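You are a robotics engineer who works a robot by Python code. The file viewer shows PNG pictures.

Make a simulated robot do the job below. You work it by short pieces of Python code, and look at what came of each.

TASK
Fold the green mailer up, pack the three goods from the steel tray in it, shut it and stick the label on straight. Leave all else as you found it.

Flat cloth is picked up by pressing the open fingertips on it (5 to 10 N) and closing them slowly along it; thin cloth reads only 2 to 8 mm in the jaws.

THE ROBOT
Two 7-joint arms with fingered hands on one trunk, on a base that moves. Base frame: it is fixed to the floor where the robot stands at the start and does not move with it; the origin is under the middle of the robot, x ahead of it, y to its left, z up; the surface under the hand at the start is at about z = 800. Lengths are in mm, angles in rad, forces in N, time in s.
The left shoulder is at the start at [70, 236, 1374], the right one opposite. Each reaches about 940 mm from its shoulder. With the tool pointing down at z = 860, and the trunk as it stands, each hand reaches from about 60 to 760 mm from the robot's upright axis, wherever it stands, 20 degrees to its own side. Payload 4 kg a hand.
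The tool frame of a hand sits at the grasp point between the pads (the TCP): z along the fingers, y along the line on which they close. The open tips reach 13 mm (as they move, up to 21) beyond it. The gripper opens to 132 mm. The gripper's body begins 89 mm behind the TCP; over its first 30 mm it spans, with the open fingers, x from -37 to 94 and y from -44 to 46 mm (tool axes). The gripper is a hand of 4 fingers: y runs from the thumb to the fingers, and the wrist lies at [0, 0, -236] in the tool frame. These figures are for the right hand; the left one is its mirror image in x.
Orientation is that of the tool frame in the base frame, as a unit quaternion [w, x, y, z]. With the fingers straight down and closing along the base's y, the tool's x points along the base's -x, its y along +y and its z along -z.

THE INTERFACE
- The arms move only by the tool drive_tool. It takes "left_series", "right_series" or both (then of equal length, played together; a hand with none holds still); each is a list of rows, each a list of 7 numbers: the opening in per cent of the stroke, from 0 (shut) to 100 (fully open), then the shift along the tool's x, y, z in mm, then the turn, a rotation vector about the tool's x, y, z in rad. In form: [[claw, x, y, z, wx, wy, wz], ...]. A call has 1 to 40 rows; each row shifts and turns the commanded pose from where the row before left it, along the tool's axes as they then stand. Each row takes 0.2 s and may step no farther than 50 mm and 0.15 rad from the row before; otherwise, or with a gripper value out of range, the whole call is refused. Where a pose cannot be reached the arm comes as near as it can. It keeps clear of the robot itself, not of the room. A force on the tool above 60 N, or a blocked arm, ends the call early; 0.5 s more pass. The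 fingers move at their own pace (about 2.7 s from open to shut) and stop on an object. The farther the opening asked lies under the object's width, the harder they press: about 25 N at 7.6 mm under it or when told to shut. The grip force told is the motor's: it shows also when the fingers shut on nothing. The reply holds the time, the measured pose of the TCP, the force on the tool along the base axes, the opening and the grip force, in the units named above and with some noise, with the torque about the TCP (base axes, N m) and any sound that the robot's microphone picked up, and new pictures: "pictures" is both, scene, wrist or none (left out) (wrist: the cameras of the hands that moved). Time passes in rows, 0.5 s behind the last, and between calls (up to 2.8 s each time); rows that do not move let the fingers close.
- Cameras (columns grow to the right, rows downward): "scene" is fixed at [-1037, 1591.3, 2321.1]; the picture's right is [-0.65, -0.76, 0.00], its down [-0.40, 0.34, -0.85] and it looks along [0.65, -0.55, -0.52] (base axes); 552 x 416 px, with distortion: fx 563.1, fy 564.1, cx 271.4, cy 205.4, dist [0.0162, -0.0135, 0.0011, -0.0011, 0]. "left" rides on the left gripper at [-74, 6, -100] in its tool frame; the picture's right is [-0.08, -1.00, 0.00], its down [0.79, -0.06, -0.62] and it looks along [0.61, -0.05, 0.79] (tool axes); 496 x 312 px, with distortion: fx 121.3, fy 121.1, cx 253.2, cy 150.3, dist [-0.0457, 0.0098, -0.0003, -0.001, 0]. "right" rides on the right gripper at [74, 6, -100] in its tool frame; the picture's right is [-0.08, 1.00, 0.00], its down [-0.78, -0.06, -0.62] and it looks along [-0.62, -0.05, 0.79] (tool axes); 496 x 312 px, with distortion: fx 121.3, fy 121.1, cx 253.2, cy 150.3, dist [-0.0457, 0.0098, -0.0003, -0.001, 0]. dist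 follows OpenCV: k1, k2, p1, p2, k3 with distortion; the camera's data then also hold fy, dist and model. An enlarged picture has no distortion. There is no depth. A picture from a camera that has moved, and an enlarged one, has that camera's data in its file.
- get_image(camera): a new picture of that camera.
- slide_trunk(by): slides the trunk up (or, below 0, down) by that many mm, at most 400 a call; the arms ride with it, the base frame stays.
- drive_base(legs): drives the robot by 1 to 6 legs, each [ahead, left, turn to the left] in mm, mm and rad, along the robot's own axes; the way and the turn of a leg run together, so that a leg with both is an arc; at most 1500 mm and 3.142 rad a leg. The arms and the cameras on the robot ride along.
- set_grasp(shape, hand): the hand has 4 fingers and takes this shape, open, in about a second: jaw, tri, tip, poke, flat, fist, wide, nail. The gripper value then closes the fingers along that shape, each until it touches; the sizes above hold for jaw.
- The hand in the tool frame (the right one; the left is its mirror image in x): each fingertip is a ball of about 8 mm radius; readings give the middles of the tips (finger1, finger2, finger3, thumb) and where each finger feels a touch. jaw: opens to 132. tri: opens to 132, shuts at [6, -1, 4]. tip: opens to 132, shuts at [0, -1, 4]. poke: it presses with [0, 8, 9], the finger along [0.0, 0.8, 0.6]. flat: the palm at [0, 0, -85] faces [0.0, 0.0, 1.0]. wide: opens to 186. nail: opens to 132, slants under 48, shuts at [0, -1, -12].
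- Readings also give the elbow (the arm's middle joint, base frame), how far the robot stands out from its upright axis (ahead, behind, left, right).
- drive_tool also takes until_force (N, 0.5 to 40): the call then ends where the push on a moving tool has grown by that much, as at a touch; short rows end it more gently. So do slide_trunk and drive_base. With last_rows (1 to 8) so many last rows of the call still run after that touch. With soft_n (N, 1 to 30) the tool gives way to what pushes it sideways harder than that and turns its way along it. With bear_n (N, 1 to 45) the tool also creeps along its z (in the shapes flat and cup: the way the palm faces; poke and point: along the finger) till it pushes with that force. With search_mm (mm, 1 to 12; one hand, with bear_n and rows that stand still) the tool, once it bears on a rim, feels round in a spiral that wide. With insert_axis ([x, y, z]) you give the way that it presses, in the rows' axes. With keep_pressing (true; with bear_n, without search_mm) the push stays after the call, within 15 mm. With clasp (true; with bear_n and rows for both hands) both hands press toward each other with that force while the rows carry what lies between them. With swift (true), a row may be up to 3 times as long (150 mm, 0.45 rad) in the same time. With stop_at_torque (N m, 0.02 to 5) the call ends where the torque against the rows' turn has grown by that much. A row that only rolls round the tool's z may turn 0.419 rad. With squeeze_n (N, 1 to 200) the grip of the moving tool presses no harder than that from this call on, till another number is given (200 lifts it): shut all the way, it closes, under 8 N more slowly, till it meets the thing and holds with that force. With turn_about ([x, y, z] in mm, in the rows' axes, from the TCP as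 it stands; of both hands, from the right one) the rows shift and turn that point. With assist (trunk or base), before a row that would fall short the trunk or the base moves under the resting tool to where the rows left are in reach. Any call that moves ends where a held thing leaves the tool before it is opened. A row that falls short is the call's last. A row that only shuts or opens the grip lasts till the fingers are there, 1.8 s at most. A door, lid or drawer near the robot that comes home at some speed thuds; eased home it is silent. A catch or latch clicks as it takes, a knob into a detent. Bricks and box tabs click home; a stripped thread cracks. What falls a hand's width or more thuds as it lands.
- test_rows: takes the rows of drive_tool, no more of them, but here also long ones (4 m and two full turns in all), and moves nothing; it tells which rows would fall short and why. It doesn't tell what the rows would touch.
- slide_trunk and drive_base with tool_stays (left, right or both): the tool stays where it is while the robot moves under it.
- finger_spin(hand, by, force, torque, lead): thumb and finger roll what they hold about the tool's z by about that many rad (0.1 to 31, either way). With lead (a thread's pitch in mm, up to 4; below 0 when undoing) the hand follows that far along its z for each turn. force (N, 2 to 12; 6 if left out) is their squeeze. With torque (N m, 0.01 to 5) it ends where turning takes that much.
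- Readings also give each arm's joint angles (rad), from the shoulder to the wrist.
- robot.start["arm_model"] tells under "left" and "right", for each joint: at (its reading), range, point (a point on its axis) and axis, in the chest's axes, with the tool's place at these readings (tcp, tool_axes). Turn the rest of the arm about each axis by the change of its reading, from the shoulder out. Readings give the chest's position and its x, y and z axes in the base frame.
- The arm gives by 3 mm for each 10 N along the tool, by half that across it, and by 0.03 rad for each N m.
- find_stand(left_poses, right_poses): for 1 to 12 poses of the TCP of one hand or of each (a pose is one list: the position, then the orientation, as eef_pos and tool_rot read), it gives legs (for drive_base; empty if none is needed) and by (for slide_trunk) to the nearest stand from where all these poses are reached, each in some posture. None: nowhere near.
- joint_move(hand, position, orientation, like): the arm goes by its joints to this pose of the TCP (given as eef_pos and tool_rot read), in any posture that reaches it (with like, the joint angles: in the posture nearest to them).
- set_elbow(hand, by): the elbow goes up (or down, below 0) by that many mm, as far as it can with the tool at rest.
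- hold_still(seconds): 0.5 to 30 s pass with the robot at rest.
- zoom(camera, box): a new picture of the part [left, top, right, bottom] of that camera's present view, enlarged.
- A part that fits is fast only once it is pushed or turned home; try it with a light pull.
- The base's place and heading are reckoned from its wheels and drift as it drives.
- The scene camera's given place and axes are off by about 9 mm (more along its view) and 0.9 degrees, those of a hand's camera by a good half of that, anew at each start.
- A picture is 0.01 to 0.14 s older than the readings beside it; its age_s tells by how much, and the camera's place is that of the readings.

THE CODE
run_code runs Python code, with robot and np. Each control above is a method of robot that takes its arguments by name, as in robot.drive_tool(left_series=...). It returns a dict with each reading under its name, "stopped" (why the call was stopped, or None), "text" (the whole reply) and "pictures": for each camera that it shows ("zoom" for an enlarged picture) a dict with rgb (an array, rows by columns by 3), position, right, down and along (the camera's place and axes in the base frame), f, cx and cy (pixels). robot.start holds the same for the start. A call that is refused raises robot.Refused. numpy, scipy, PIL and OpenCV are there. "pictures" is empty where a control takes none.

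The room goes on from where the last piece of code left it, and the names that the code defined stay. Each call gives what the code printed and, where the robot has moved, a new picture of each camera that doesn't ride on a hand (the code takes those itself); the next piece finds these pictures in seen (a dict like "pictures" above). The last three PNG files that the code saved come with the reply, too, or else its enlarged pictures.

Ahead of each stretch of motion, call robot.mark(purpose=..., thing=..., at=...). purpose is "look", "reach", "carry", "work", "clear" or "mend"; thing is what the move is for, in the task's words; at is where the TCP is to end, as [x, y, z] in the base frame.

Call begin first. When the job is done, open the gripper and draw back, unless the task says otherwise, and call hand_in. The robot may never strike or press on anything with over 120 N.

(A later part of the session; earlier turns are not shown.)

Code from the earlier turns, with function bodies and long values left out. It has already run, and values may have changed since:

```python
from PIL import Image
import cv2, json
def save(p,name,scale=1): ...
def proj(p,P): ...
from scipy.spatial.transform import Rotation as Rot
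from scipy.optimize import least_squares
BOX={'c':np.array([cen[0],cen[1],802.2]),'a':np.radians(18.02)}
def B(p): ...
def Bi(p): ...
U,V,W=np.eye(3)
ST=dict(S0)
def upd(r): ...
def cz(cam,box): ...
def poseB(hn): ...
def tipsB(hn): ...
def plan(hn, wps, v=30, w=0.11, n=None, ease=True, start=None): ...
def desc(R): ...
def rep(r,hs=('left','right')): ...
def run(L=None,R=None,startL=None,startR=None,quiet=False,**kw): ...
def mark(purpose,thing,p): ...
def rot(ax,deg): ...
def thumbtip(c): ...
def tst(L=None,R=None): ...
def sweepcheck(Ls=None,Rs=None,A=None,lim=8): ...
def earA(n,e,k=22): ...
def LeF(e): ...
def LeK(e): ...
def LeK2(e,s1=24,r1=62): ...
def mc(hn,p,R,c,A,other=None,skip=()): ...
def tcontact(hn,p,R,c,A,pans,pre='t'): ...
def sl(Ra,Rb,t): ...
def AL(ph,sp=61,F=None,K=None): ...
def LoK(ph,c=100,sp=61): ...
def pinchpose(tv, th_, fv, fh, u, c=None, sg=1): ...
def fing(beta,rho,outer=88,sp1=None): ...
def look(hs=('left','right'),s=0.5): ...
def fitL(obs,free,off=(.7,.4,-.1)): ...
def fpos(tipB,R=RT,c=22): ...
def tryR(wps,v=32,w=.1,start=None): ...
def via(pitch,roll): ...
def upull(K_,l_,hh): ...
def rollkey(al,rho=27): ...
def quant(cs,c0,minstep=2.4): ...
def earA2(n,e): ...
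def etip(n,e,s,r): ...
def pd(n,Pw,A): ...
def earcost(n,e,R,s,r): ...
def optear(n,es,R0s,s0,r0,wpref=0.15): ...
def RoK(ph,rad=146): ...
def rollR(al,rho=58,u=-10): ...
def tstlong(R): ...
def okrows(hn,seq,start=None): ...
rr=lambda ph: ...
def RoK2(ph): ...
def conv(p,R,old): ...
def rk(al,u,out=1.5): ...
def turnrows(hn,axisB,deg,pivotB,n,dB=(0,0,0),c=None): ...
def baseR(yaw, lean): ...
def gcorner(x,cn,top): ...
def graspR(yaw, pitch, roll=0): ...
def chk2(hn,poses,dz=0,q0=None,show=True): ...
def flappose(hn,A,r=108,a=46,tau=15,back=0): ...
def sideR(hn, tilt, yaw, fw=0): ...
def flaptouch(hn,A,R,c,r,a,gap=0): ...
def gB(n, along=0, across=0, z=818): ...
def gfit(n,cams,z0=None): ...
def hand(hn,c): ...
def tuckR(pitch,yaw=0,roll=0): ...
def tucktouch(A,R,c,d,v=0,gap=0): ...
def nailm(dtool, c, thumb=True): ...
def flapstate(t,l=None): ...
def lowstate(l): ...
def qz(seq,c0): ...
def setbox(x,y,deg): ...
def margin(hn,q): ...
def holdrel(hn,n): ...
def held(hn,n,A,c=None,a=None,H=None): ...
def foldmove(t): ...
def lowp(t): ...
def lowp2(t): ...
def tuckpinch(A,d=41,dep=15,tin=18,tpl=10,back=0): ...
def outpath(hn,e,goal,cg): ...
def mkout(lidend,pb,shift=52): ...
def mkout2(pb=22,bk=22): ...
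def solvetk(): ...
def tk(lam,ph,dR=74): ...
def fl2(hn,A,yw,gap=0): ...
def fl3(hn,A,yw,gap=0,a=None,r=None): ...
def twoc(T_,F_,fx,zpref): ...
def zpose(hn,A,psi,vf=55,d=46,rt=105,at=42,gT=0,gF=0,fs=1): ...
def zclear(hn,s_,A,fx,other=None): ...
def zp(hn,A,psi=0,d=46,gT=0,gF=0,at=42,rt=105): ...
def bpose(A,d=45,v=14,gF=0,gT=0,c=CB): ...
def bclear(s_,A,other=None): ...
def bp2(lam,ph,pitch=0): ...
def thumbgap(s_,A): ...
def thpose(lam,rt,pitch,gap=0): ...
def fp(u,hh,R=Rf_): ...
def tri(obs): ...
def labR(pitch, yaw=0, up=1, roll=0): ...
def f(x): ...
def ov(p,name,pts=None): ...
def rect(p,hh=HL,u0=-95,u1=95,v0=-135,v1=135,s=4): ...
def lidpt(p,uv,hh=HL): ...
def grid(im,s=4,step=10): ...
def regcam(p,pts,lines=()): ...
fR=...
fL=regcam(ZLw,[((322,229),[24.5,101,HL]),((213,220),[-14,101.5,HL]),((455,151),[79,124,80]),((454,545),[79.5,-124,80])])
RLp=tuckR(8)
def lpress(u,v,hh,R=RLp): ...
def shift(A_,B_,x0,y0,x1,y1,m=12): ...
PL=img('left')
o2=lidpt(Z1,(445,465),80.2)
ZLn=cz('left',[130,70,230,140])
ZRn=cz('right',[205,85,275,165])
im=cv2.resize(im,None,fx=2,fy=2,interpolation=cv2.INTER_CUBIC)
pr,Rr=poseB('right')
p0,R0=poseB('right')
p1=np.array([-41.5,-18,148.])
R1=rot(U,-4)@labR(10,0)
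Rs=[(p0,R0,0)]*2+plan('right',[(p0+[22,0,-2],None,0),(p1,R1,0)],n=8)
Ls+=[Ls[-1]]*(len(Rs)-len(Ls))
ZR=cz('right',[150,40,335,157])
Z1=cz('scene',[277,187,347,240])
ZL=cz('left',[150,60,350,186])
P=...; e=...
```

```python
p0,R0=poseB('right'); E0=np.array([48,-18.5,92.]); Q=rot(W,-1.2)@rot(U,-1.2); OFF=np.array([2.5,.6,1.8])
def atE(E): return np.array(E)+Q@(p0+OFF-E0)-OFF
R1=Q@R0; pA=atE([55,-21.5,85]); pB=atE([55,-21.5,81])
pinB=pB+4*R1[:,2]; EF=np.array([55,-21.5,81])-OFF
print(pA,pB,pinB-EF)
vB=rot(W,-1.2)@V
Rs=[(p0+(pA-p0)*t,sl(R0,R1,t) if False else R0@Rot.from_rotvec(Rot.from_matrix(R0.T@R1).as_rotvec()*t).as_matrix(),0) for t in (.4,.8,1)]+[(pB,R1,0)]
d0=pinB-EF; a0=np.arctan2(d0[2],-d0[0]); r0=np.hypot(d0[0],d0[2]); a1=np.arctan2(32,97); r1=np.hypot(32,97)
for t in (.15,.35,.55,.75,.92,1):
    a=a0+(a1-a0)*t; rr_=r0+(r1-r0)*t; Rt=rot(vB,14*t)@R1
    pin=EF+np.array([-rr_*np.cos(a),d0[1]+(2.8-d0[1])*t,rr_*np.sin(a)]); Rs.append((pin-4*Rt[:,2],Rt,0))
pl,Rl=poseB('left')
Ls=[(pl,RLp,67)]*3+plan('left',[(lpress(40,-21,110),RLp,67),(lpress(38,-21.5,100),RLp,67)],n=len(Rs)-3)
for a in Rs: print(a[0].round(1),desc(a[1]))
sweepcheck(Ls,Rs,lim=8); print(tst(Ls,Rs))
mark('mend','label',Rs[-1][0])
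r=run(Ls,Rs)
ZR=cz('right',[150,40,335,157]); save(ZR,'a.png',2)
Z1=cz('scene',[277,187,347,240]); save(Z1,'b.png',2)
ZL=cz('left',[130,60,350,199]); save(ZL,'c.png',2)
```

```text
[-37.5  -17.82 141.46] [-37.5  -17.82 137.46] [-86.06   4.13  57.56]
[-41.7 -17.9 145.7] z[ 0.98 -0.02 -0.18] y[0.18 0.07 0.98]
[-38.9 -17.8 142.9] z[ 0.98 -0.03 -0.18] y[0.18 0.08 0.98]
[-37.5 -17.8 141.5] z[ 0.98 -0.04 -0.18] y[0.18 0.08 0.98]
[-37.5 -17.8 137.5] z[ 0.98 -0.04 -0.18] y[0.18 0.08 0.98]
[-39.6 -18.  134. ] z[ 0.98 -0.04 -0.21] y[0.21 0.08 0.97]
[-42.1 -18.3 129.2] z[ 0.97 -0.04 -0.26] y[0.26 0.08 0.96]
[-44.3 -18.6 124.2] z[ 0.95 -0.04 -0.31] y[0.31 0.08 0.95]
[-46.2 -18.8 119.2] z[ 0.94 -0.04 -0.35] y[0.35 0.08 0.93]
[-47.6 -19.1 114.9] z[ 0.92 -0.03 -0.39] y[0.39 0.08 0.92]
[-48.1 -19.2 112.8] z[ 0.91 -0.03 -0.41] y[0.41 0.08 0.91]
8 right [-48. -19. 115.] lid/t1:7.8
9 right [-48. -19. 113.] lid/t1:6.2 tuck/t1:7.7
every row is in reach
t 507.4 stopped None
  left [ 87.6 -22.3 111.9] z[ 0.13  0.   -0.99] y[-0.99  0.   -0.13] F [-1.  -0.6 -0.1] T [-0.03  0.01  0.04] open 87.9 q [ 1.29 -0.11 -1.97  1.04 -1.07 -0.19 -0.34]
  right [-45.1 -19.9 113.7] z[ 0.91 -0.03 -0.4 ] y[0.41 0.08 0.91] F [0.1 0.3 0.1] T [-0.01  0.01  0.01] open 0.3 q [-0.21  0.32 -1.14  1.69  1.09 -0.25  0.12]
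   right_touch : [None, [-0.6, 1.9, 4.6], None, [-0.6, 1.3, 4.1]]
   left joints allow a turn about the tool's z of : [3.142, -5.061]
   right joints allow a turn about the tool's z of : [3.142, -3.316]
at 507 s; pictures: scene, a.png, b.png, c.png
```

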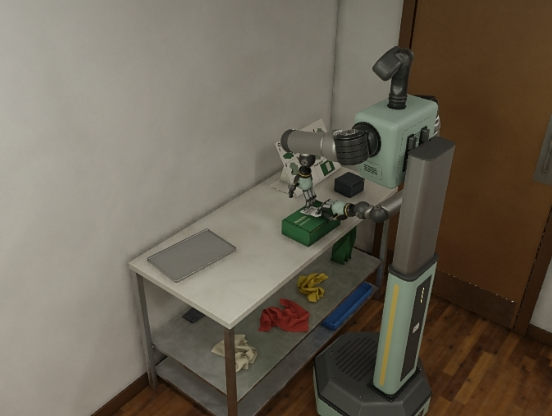

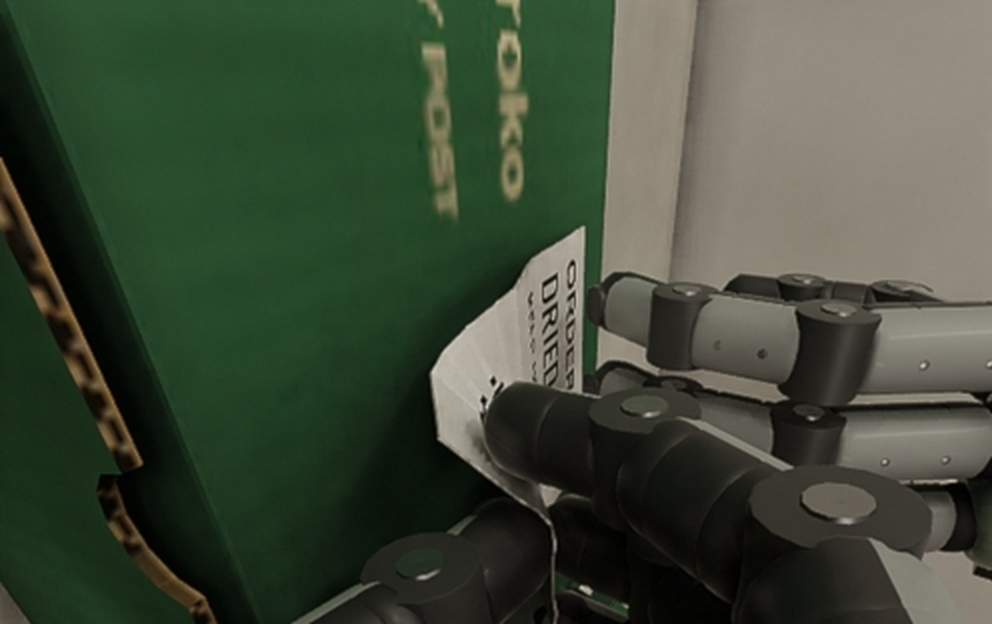

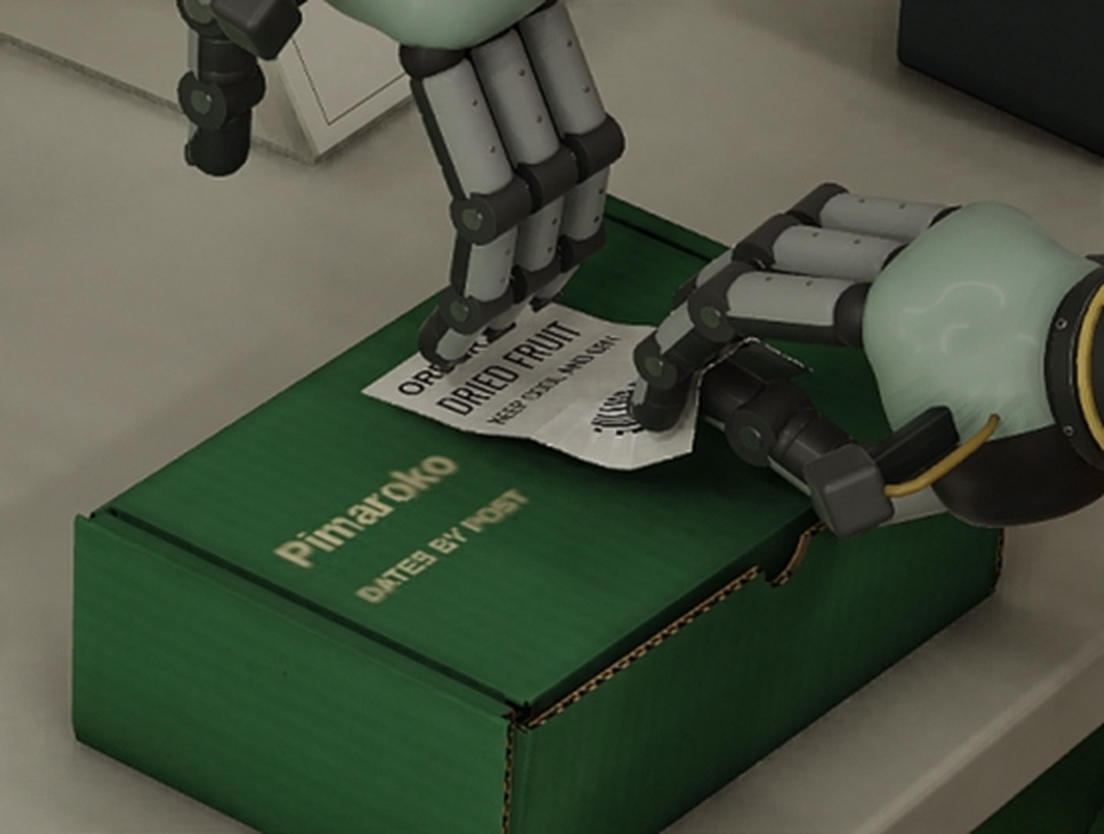

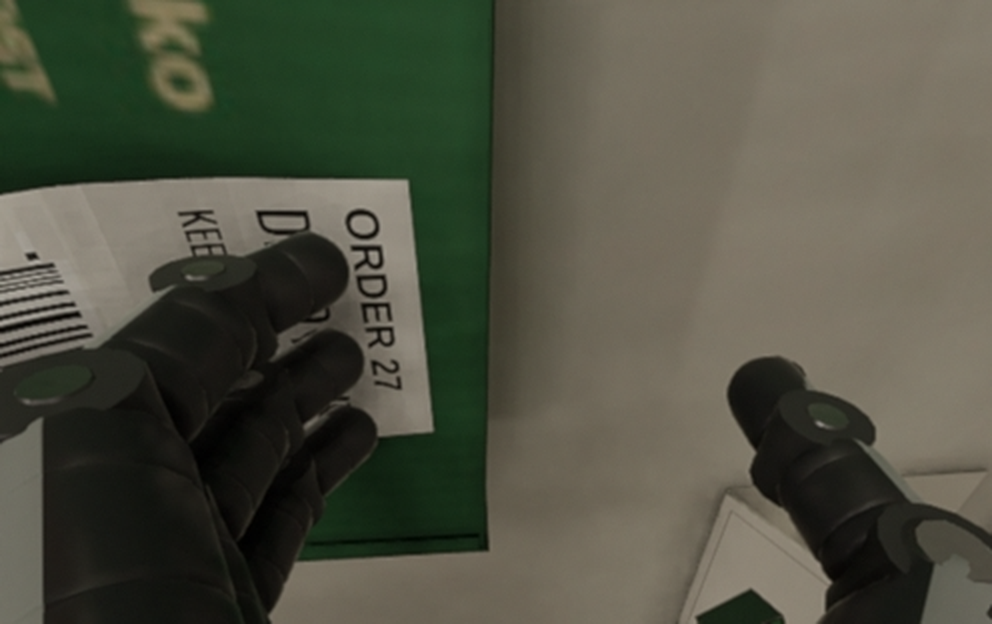

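```python
print('label L cam',[lidpt(fL(ZL),a,81.5).round(1) for a in [(407,180),(433,431),(230,177)]])
print('back edge',[lidpt(fL(ZL),a,80.).round(1) for a in [(494,0),(490,300),(488,549)]],'o',lidpt(fL(ZL),(181,85),80.2).round(1))
print('scene',[lidpt(Z1,a,81.5).round(1) for a in [(361,390),(460,430)]])
for nm,o in [('farL',[(Z1,(361,390)),(fL(ZL),(407,180)),(fR(ZR),(584,226))]),('bendL',[(Z1,(462,430)),(fL(ZL),(230,177)),(fR(ZR),(530,260))]),('L2',[(Z1,(634,470)),(fR(ZR),(430,373))]),('nearL',[(Z1,(690,452)),(fR(ZR),(438,441))])]:
    P,e=tri(o); print(nm,Bi(P).round(1),e)
```

```text
label L cam [array([56.8, 12.4, 81.5]), array([ 57.7, -62.8,  81.5]), array([19.8, 11.5, 81.5])]
back edge [array([76.1, 46. , 80. ]), array([ 75.5, -18. ,  80. ]), array([  75. , -127.4,   80. ])] o [15.2 28.  80.2]
scene [array([58.1, 16.3, 81.5]), array([22.2, 14.3, 81.5])]
farL [57.6 15.8 82.6] [1.3, 3.0, 2.0]
bendL [21.  14.3 83.1] [1.0, 2.4, 1.7]
L2 [-38.5   9.9  91.7] [0.4, 0.4]
nearL [-56.2   7.3 104.2] [0.3, 0.3]
at 507 s; pictures: none, as the robot has not moved
```

```python
mark('work','label',lpress(39,-22,89))
r=upd(robot.drive_tool(left_series=[[67,0,0,0,0,0,0]]*8,bear_n=6,keep_pressing=True,squeeze_n=200)); rep(r,['left']); print(tipsB('left'))
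p0,R0=poseB('right')
Rs=[(p0+R0[:,1]*1.0,R0,5),(p0+R0[:,1]*2.5,R0,10),(p0+R0[:,1]*2.5,R0,10),(p0+R0[:,1]*2.5,R0,10)]
sweepcheck(None,Rs,lim=6)
mark('clear','label',Rs[-1][0])
r=run(None,Rs,squeeze_n=200); print(tipsB('right'))
ZR=cz('right',[150,40,335,175]); save(ZR,'a.png',2)
Z1=cz('scene',[277,187,347,240]); save(Z1,'b.png',2)
ZL=cz('left',[60,60,310,218]); save(ZL,'c.png',2)
```

```text
t 509.1 stopped None
  left [ 89.5 -21.7 101.9] z[ 0.13  0.   -0.99] y[-0.99  0.   -0.13] F [0.6 1.5 6.1] T [-0.06  0.33 -0.04] open 88.1 q [ 1.27 -0.13 -1.99  0.98 -1.05 -0.18 -0.36]
   left_mean force : [-0.13, 0.11, 1.62]
   left_still pressing with : 6
   left_touch : [None, [0.2, 54.7, 14.4], [23.3, 54.6, 14.4], None]
   right_mean force : [0.12, 0.09, -0.03]
   right_touch : [None, [0.0, 2.9, 4.1], [-16.9, -1.5, 3.4], [-1.2, 1.5, 3.7]]
   left joints allow a turn about the tool's z of : [2.967, -5.061]
[[ 38.48   2.04  90.21]
 [ 37.82 -22.06  89.91]
 [ 38.25 -45.16  89.85]
 [143.51 -22.14 105.41]]
0 right [-45. -20. 115.] lid/t1:5.9
1 right [-44. -19. 116.] lid/t1:5.2
2 right [-44. -19. 116.] lid/t1:5.2
3 right [-44. -19. 116.] lid/t1:5.2
t 510.4 stopped None
  left [ 89.4 -21.7 102.3] z[ 0.13 -0.   -0.99] y[-0.99  0.   -0.13] F [0.4 1.4 6.2] T [-0.08  0.37 -0.03] open 88.5 q [ 1.27 -0.13 -1.98  0.98 -1.05 -0.17 -0.37]
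  right [-45.4 -19.1 114.9] z[ 0.91 -0.03 -0.4 ] y[0.41 0.08 0.91] F [ 0.8  0.9 -0.2] T [ 0.01 -0.    0.  ] open 16.6 q [-0.21  0.32 -1.14  1.7   1.09 -0.25  0.11]
   left_mean force : [-0.17, 1.04, 6.76]
   left_still pressing with : 6
   left_touch : [None, [-0.2, 55.2, 14.0], [22.5, 55.4, 13.6], None]
   right_mean force : [-0.03, 0.03, 0.05]
   right_touch : [None, None, None, [-0.4, -10.3, 4.2]]
   right joints allow a turn about the tool's z of : [3.142, -3.316]
[[-36.04   4.23 122.92]
 [-33.78 -17.94 126.44]
 [-34.32 -41.12 127.66]
 [-49.96 -21.1   97.02]]
at 511 s; pictures: scene, a.png, b.png, c.png
```

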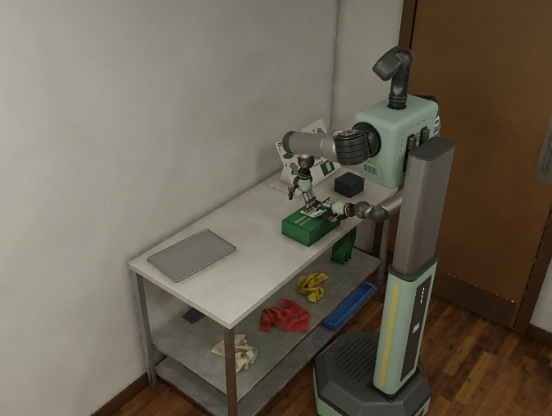

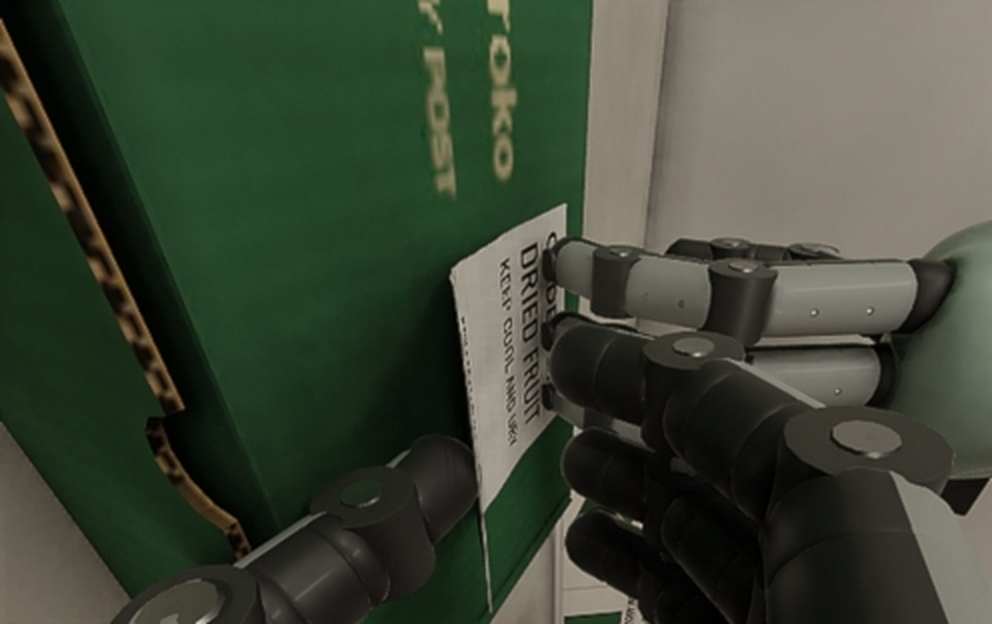

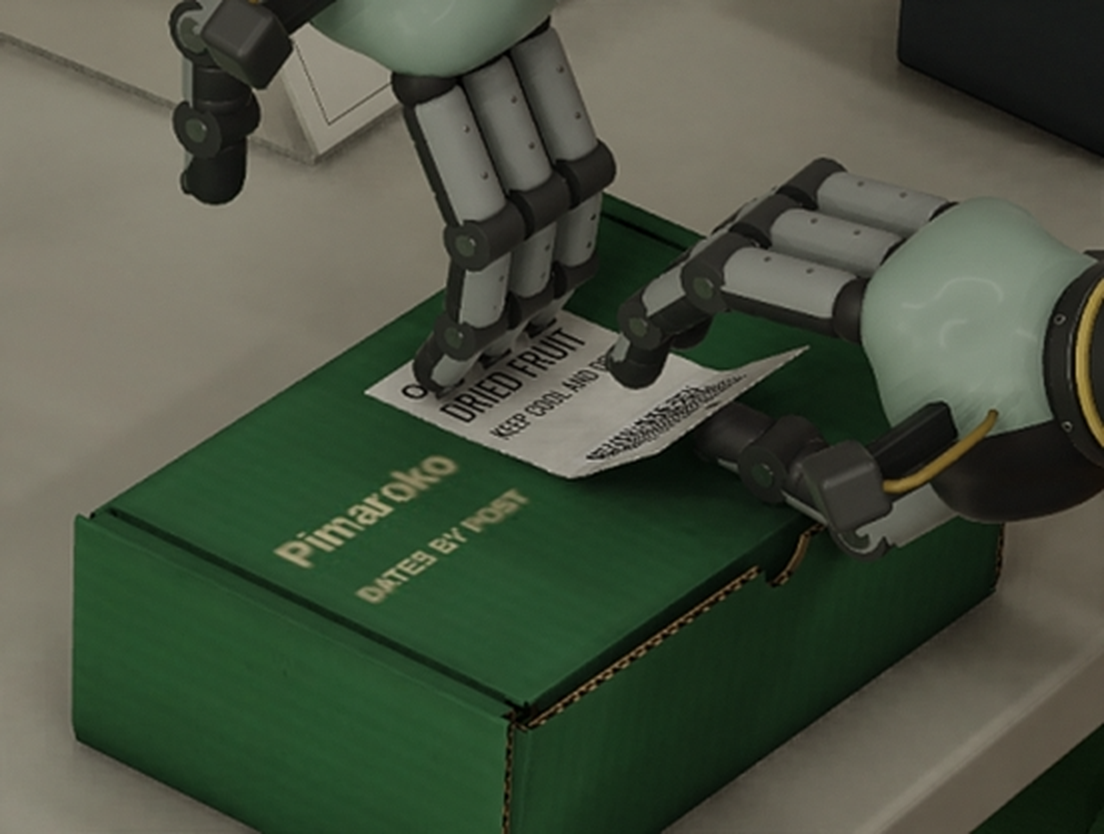

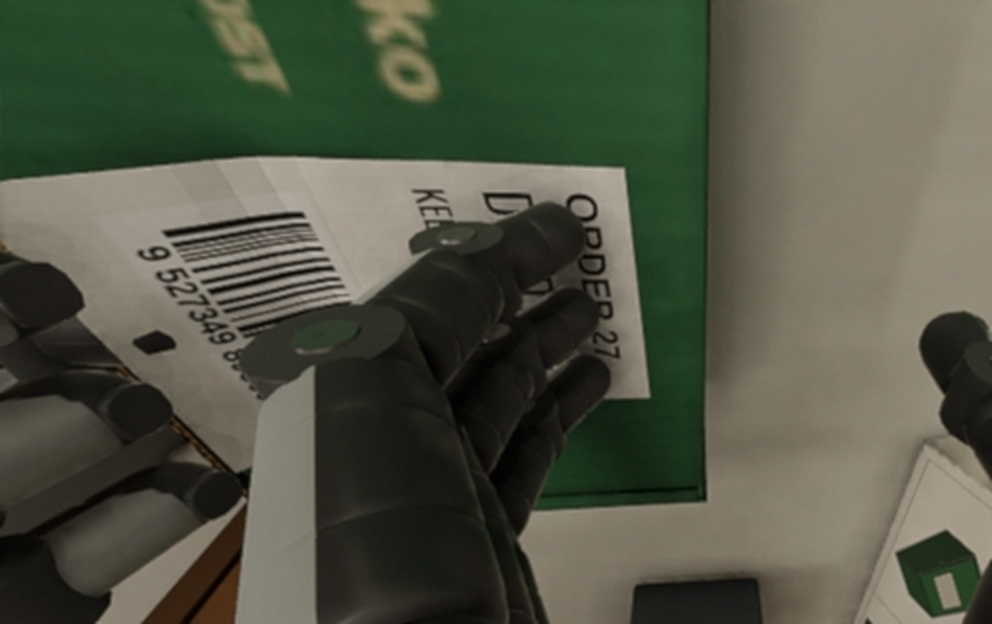

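```python
p0,R0=poseB('right')
Rs=[(p0+[-d,0,0.5],R0,10) for d in (2,5,8,11,14,18,23,28,32)]
sweepcheck(None,Rs,lim=4)
mark('clear','label',Rs[-1][0])
r=run(None,Rs,until_force=7); print(tipsB('right'),r.get('right_touch'))
ZR=cz('right',[130,40,335,175]); save(ZR,'a.png',2)
Z1=cz('scene',[277,187,347,240]); save(Z1,'b.png',2)
ZL=cz('left',[60,60,310,218]); save(ZL,'c.png',2)
```

```text
t 513.3 stopped None
  left [ 89.9 -22.  102.1] z[ 0.13  0.   -0.99] y[-0.99  0.   -0.13] F [-0.8 -0.7  5.3] T [-0.    0.29  0.03] open 88.4 q [ 1.27 -0.13 -1.98  0.98 -1.05 -0.18 -0.36]
  right [-77.1 -18.5 116.8] z[ 0.91 -0.03 -0.4 ] y[0.41 0.08 0.91] F [0.3 0.5 0.8] T [ 0.   -0.03 -0.01] open 13.7 q [-0.26  0.34 -1.18  1.72  1.14 -0.21  0.1 ]
   left_still pressing with : 6
   left_touch : [[-22.2, 54.6, 13.8], [1.3, 54.2, 13.4], [23.8, 54.9, 14.3], None]
   right_touch : [None, None, None, [-1.0, -4.9, 2.7]]
   right joints allow a turn about the tool's z of : [3.142, -3.142]
[[-67.19   5.02 124.87]
 [-65.51 -17.35 128.34]
 [-66.5  -40.64 130.76]
 [-79.89 -19.98 102.69]] [None, None, None, [-1.0, -4.9, 2.7]]
at 514 s; pictures: scene, a.png, b.png, c.png
```

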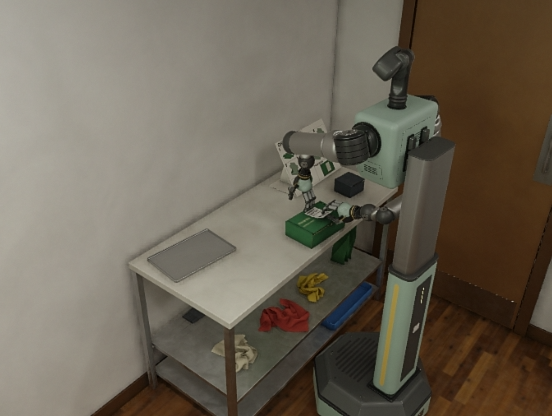

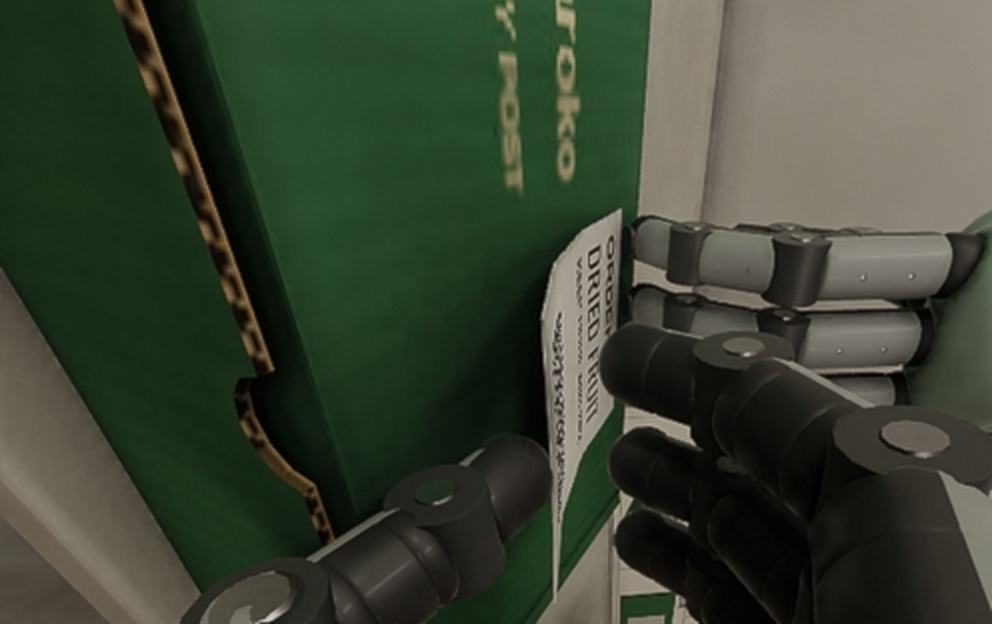

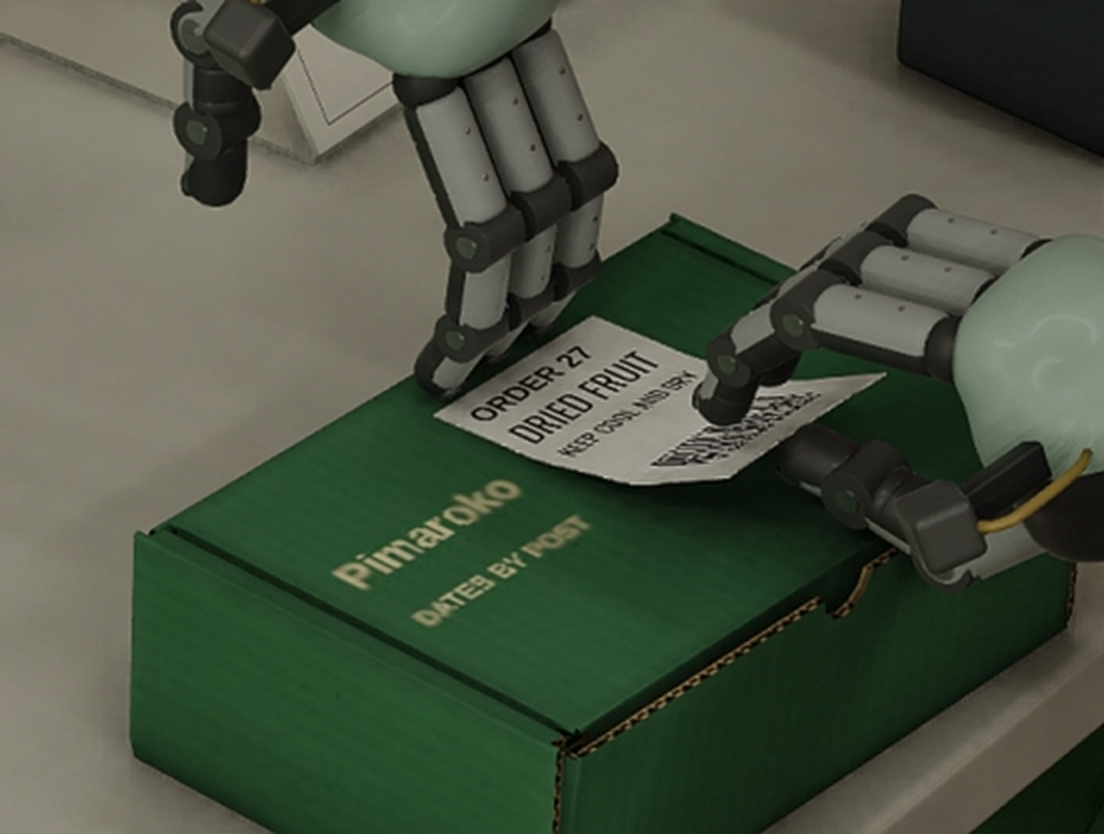

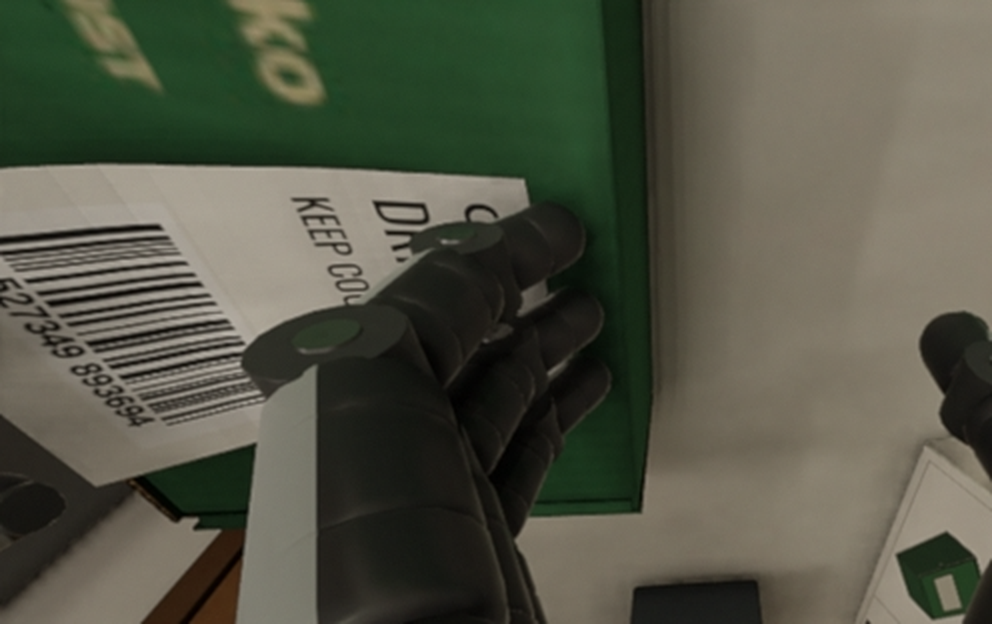

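```python
Zb=cz('scene',[277,195,347,250]); save(Zb,'a.png',2)
Pc=np.array([lidpt(Z1,a,80.2) for a in [(136,533),(674,212),(559,742)]]); print(Pc)
Z1n=cz('scene',[302,200,337,226]); save(Z1n,'b.png',2)
ZRn=cz('right',[215,110,275,170]); im=np.asarray(ZRn['rgb']).astype(np.uint8); im=cv2.resize(im,None,fx=2,fy=2,interpolation=cv2.INTER_CUBIC); Image.fromarray((255*(im/255.)**.6).astype(np.uint8)).save('c.png')
print(ST['right_fingertips'])
for c in (0,10,50,100):
    n_,P_,r_=hand('right',c); d={k:P for k,P in list(zip(n_,P_))[::-1]}; a=d['ttip']-d['t1']; print(c,d['ttip'].round(),d['t1'].round(),d['t2'].round(),np.degrees(np.arctan2(a[1],a[2])).round())
```

```text
[[  60.83  119.1    80.2 ]
 [  49.54 -129.62   80.2 ]
 [ -97.16  122.83   80.2 ]]
[[22.7, 13.3, 5.1], [0.1, 15.3, 5.9], [-23.3, 15.2, 4.7], [-0.2, -14.1, 3.2]]
0 [  0. -10.   4.] [  0. -23. -18.] [  0. -39. -46.] 32.0
10 [  0. -16.   4.] [  0. -28. -18.] [  0. -43. -47.] 27.0
50 [  0. -42.   4.] [  0. -46. -21.] [  0. -55. -53.] 9.0
100 [  0. -76.   4.] [  0. -69. -20.] [  0. -53. -52.] -15.0
at 514 s; pictures: a.png, b.png, c.png
```

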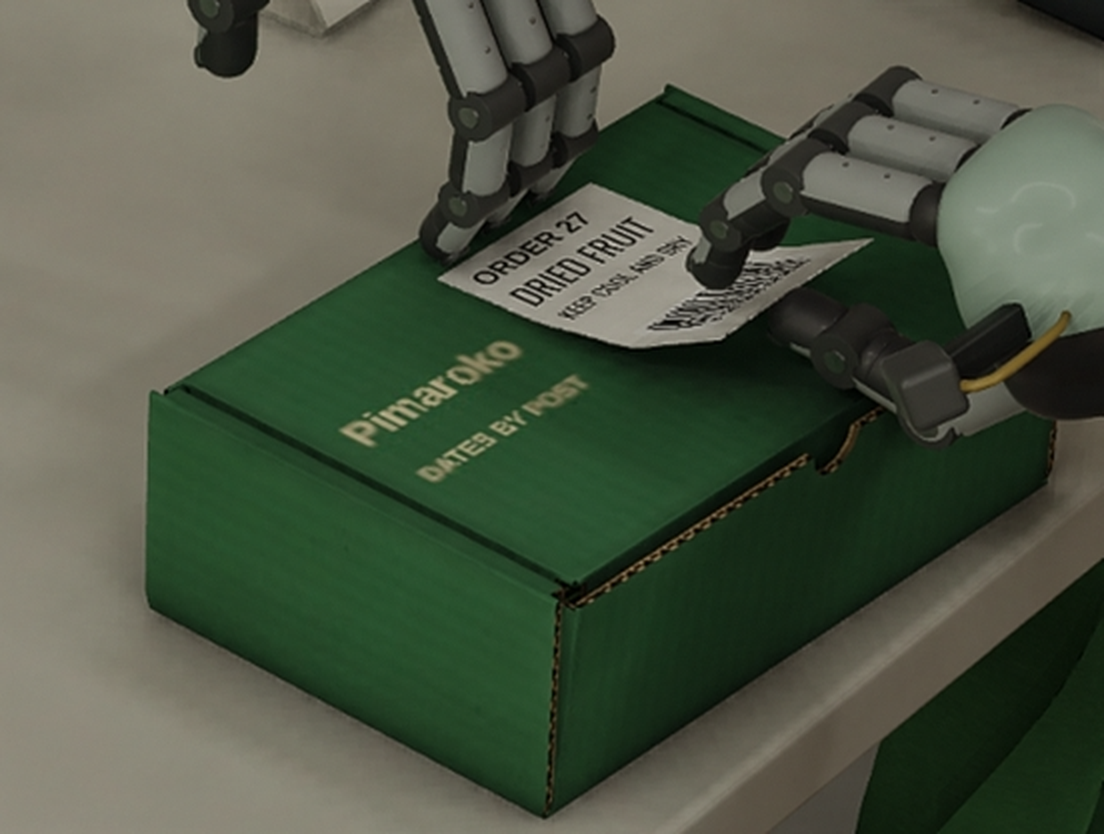

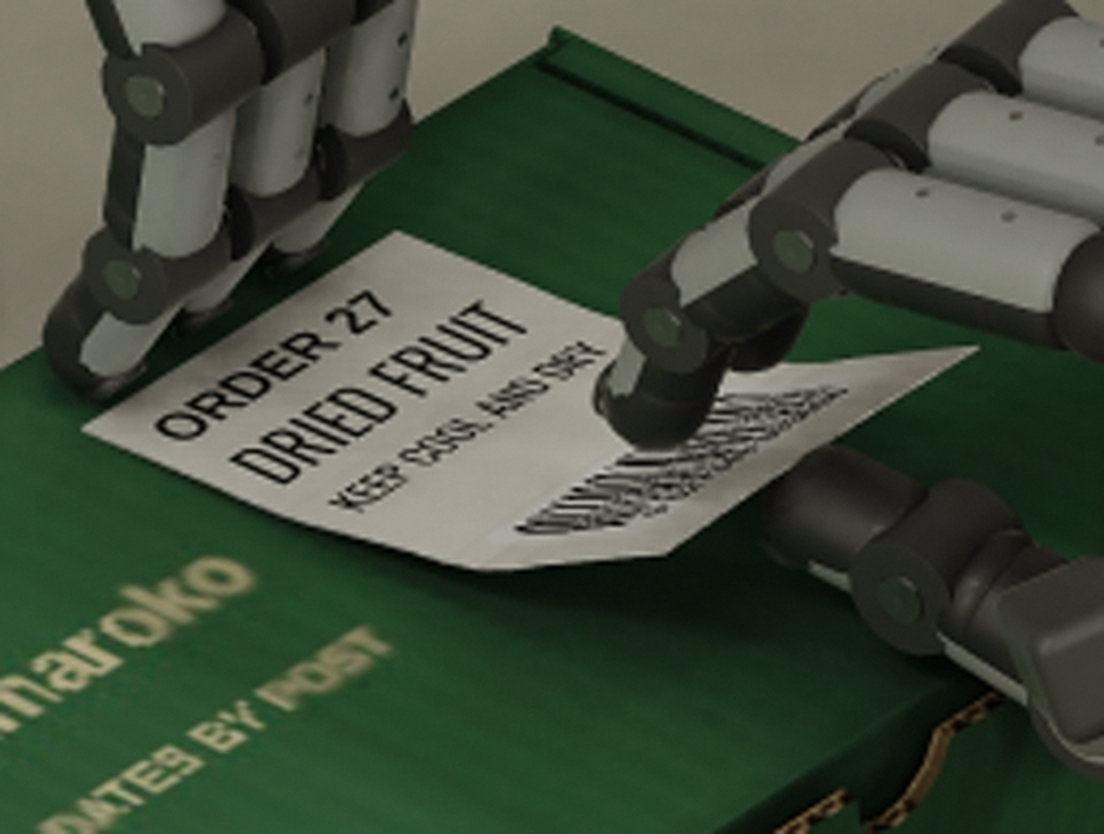

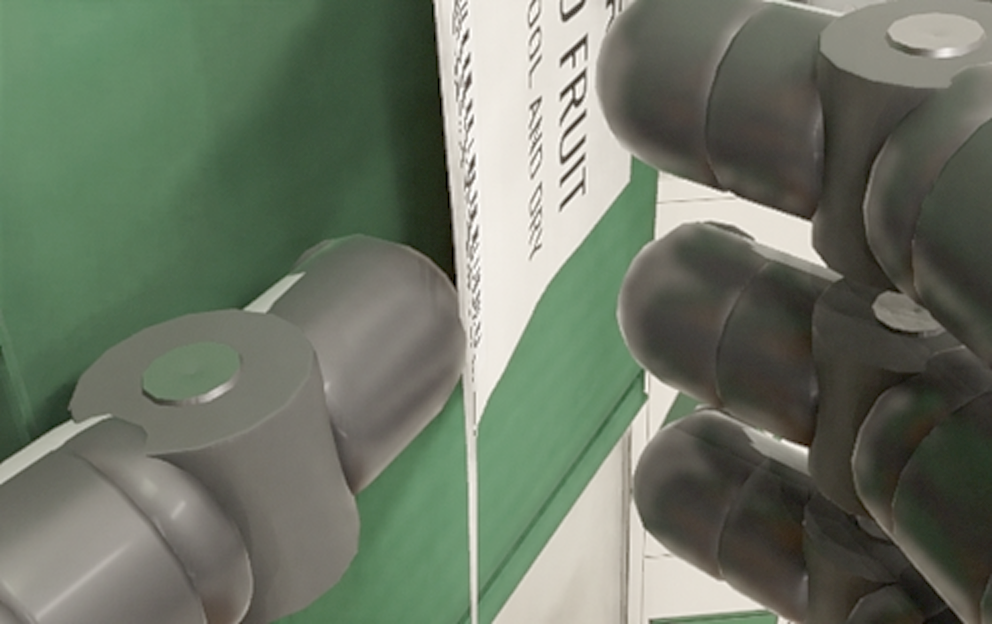

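```python
Pc=np.array([lidpt(Zb,a,80.2) for a in [(151,391),(667,85),(557,598)]]); print(Pc)
ref=np.array([(80.2,124.3),(80.2,-124.3),(-78.5,123.2)])
def f(x):
    c,s_=np.cos(np.radians(x[2])),np.sin(np.radians(x[2])); return ((ref@np.array([[c,s_],[-s_,c]])+x[:2])-Pc[:,:2]).ravel()
s=least_squares(f,np.zeros(3)); print(s.x,s.fun)
BOX['c']=B([s.x[0],s.x[1],0]); BOX['a']=BOX['a']+np.radians(s.x[2])
for nm,o in [('farL',[(Z1n,(81,430)),(fR(ZR),(621,208))]),('nearL',[(Z1n,(666,553)),(fR(ZR),(541,318))]),('nearR',[(Z1n,(980,346)),(fR(ZR),(555,603))]),('h1L',[(Z1n,(485,570)),(fR(ZR),(552,266))])]:
    P,e=tri(o); print(nm,Bi(P).round(1),e)
print('far',[lidpt(Z1n,a,80.7).round(1) for a in [(81,430),(397,230)]],'o2',lidpt(Z1n,(222,578),80.2))
print(tipsB('right')+OFF); print(tipsB('left')); print(poseB('right'))
print('table edge',Bi([371,179,800.9]),Bi([444,-238,800.9]))
a=rect(Zb,hh=80.5,s=4); Image.fromarray(grid(a,4)).save('a.png')
```

```text
[[  61.41  118.5    80.2 ]
 [  49.51 -128.23   80.2 ]
 [ -98.07  124.85   80.2 ]]
[-24.84  -1.42  -2.58] [-0.53  0.64  0.18 -0.98  0.35  0.33]
farL [55.6 19.  84.3] [1.2, 1.2]
nearL [-53.5  17.1 111.6] [1.9, 1.9]
nearR [-60.7 -47.5 118.6] [0.5, 0.5]
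h1L [-21.2  18.   95.8] [3.1, 3.1]
far [array([57.8, 16.5, 80.7]), array([ 59.5, -60.1,  80.7])] o2 [16.82 32.29 80.2 ]
[[-40.1    5.13 126.67]
 [-37.41 -17.15 130.14]
 [-37.36 -40.45 132.56]
 [-51.66 -20.42 104.49]]
[[ 63.38   5.83  90.51]
 [ 64.23 -17.46  90.33]
 [ 65.71 -41.22  90.12]
 [169.47 -13.32 105.54]]
(array([-51.44, -19.44, 116.8 ]), array([[-0.05,  0.4 ,  0.91],
       [ 0.99,  0.1 ,  0.01],
       [-0.09,  0.91, -0.4 ]]))
table edge [-121.83  175.48    0.  ] [ -98.78 -247.24    0.  ]
at 514 s; pictures: a.png
```

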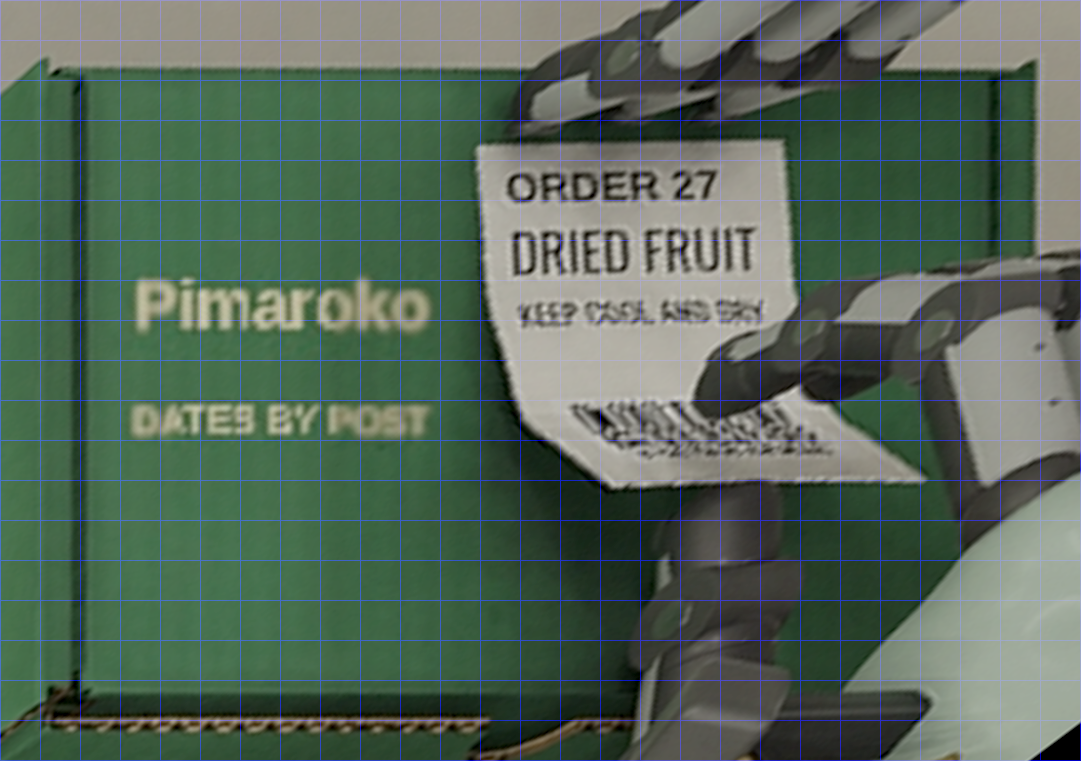

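```python
pl,Rl=poseB('left'); ft=tipsB('left')[1]; print(ft)
Ls=[(lpress(63,-18,94.5),Rl,67),(lpress(57,-21,95),RLp,67),(lpress(53,-22,93),RLp,67),(lpress(52.5,-22,90.5),RLp,67)]
mark('work','label',lpress(26,-22,90))
r=run(Ls,None,quiet=True)
pl,Rl=poseB('left')
Ls=[(pl,Rl,67)]*2+[(pl+[-d,0,0],Rl,67) for d in (3,8,14,20,25,27,27,27)]
r=run(Ls,None,bear_n=7); print(tipsB('left'))
r=upd(robot.drive_tool(left_series=[[67,0,0,0,0,0,0]]*4,bear_n=14,keep_pressing=True)); rep(r); print(tipsB('left'))
Z1=cz('scene',[279,190,349,243]); save(Z1,'a.png',2)
ZR=cz('right',[130,40,335,175]); save(ZR,'b.png',2)
print([lidpt(Z1,a,80.2).round(1) for a in [(100,100)]],[((proj(Z1,B(P))[0]+.5)*2-.5).round() for P in ref.tolist() for P in [P+[80.2]]])
```

```text
[ 64.23 -17.46  90.33]
t 517.6 stopped None
  left [ 80.4 -23.1 100.9] z[ 0.14 -0.   -0.99] y[-0.99  0.   -0.14] F [3.4 0.1 7.7] T [-0.04  0.36 -0.04] open 88.2 q [ 1.26 -0.09 -1.98  1.16 -1.06 -0.27 -0.3 ]
  right [-51.4 -19.9 117.2] z[ 0.91  0.01 -0.4 ] y[0.4  0.1  0.91] F [ 1.   0.4 -0.3] T [0.01 0.04 0.03] open 13.2 q [-0.26  0.34 -1.18  1.72  1.14 -0.21  0.1 ]
   left_mean force : [3.11, 0.66, 8.41]
   left_touch : [[-23.1, 54.9, 14.0], [-0.5, 55.0, 14.0], [22.7, 55.1, 14.9], None]
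   right_mean force : [-0.46, 0.1, -0.2]
   right_touch : [None, None, None, [-0.6, -8.2, 4.8]]
   left joints allow a turn about the tool's z of : [3.142, -5.061]
[[ 29.5    0.51  88.27]
 [ 29.25 -22.79  88.21]
 [ 29.61 -46.59  88.13]
 [134.28 -23.53 105.31]]
t 518.9 stopped None
  left [ 80.  -22.5 101. ] z[ 0.13  0.   -0.99] y[-0.99  0.   -0.13] F [ 2.4  0.8 15. ] T [ 0.14  0.82 -0.02] open 89.1 q [ 1.26 -0.1  -1.98  1.14 -1.06 -0.26 -0.31]
  right [-51.5 -19.7 117.1] z[ 0.92  0.01 -0.4 ] y[0.4  0.1  0.91] F [-0.5 -0.2 -0.7] T [ 0.03 -0.    0.01] open 14.3 q [-0.26  0.34 -1.18  1.72  1.14 -0.21  0.1 ]
   left_mean force : [2.08, 0.83, 13.01]
   left_still pressing with : 14
   left_touch : [[-22.0, 55.9, 13.5], [-0.2, 55.8, 14.2], [23.2, 54.8, 14.2], None]
   right_mean force : [0.67, -0.11, -0.03]
   right_touch : [None, None, None, [-1.1, -7.5, 2.1]]
   left joints allow a turn about the tool's z of : [3.142, -5.061]
[[ 28.42   0.99  89.09]
 [ 28.24 -22.1   88.52]
 [ 28.28 -45.61  89.2 ]
 [133.99 -22.89 104.89]]
[array([227.7, -37.4,  80.2])] [array([103., 486.]), array([640., 166.]), array([523., 699.])]
at 519 s; pictures: scene, a.png, b.png
```

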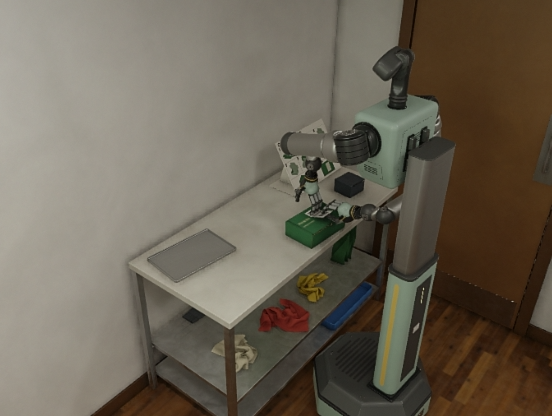

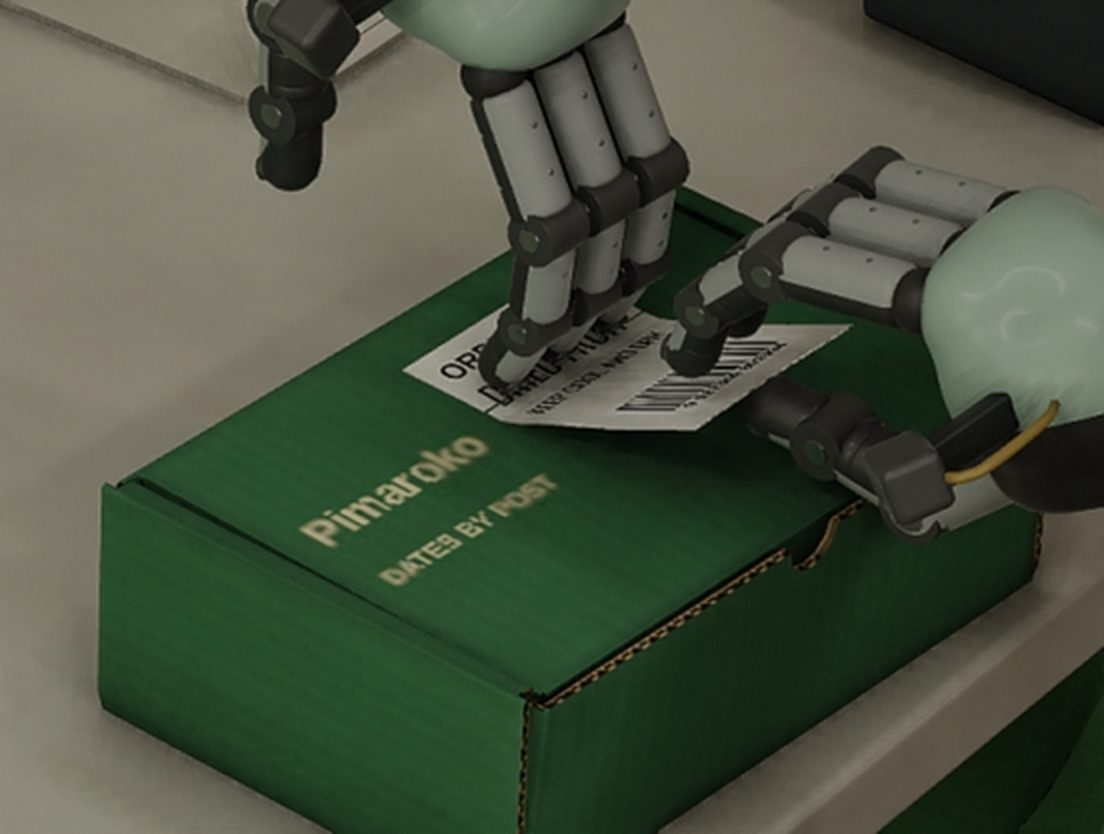

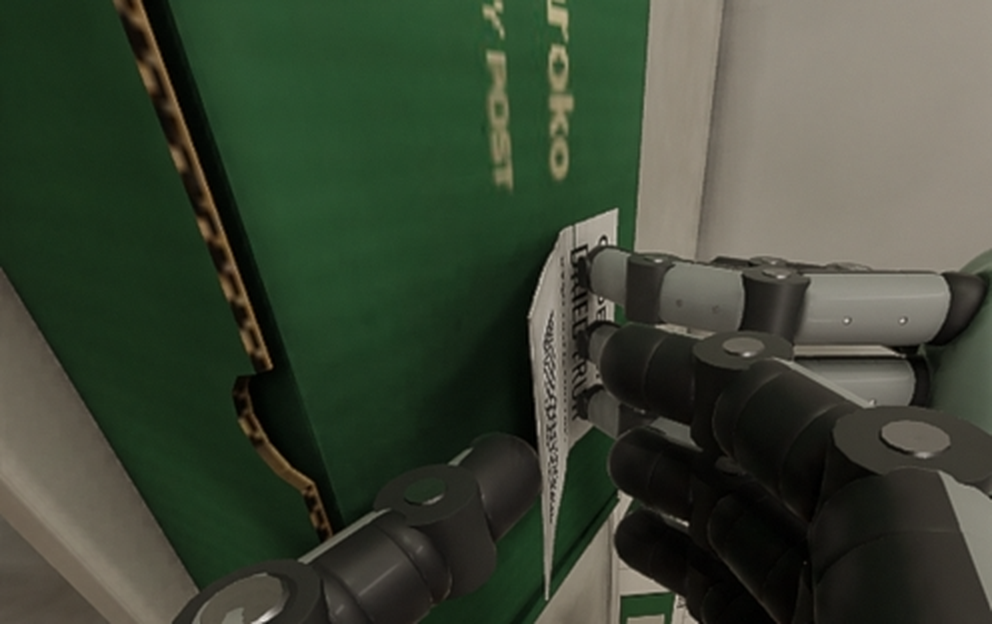

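```python
p0,R0=poseB('right'); th=p0+R0@thumbtip(10); print(th)
Rs=[]
for c,du,dh in [(16,.5,0),(22,1.5,-1),(28,3,-2),(34,4.5,-3),(40,6,-3.5),(46,8,-4),(46,11,-4),(46,14,-4),(46,18,-4)]:
    Rs.append((th+[-du,0,dh]-R0@thumbtip(c),R0,c))
sweepcheck(None,Rs,lim=7); print(tst(None,Rs))
mark('clear','label',Rs[-1][0])
r=run(None,Rs,until_force=7); print(tipsB('right'),r.get('right_touch'))
Z1=cz('scene',[279,190,349,243]); save(Z1,'a.png',2)
ZR=cz('right',[100,40,335,188]); save(ZR,'b.png',2)
```

```text
[-54.51 -21.33 100.94]
4 right [-50. -18. 132.] lid/ttip:6.8
5 right [-50. -17. 135.] lid/ttip:6.3
6 right [-53. -17. 135.] lid/ttip:6.3
7 right [-56. -17. 135.] lid/ttip:6.3
8 right [-60. -17. 135.] lid/ttip:6.3
every row is in reach
t 521.3 stopped None
  left [ 79.4 -21.8  99.7] z[ 0.13  0.   -0.99] y[-0.99  0.   -0.13] F [ 0.2  1.7 14.2] T [ 0.05  0.76 -0.06] open 87.4 q [ 1.26 -0.1  -1.98  1.14 -1.06 -0.26 -0.31]
  right [-60.3 -18.6 134.6] z[ 0.92  0.01 -0.4 ] y[0.4  0.1  0.91] F [ 0.9 -0.1  0.4] T [-0.02 -0.02 -0.01] open 59.7 q [-0.28  0.35 -1.19  1.79  1.17 -0.21  0.04]
   left_still pressing with : 14
   left_touch : [[-21.9, 54.8, 14.8], [0.6, 54.3, 13.4], [22.7, 54.9, 14.2], None]
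   right joints allow a turn about the tool's z of : [3.316, -3.142]
[[-41.37   8.21 165.25]
 [-40.36 -15.19 167.19]
 [-38.23 -37.92 169.21]
 [-72.95 -22.89  96.72]] None
at 521 s; pictures: scene, a.png, b.png
```

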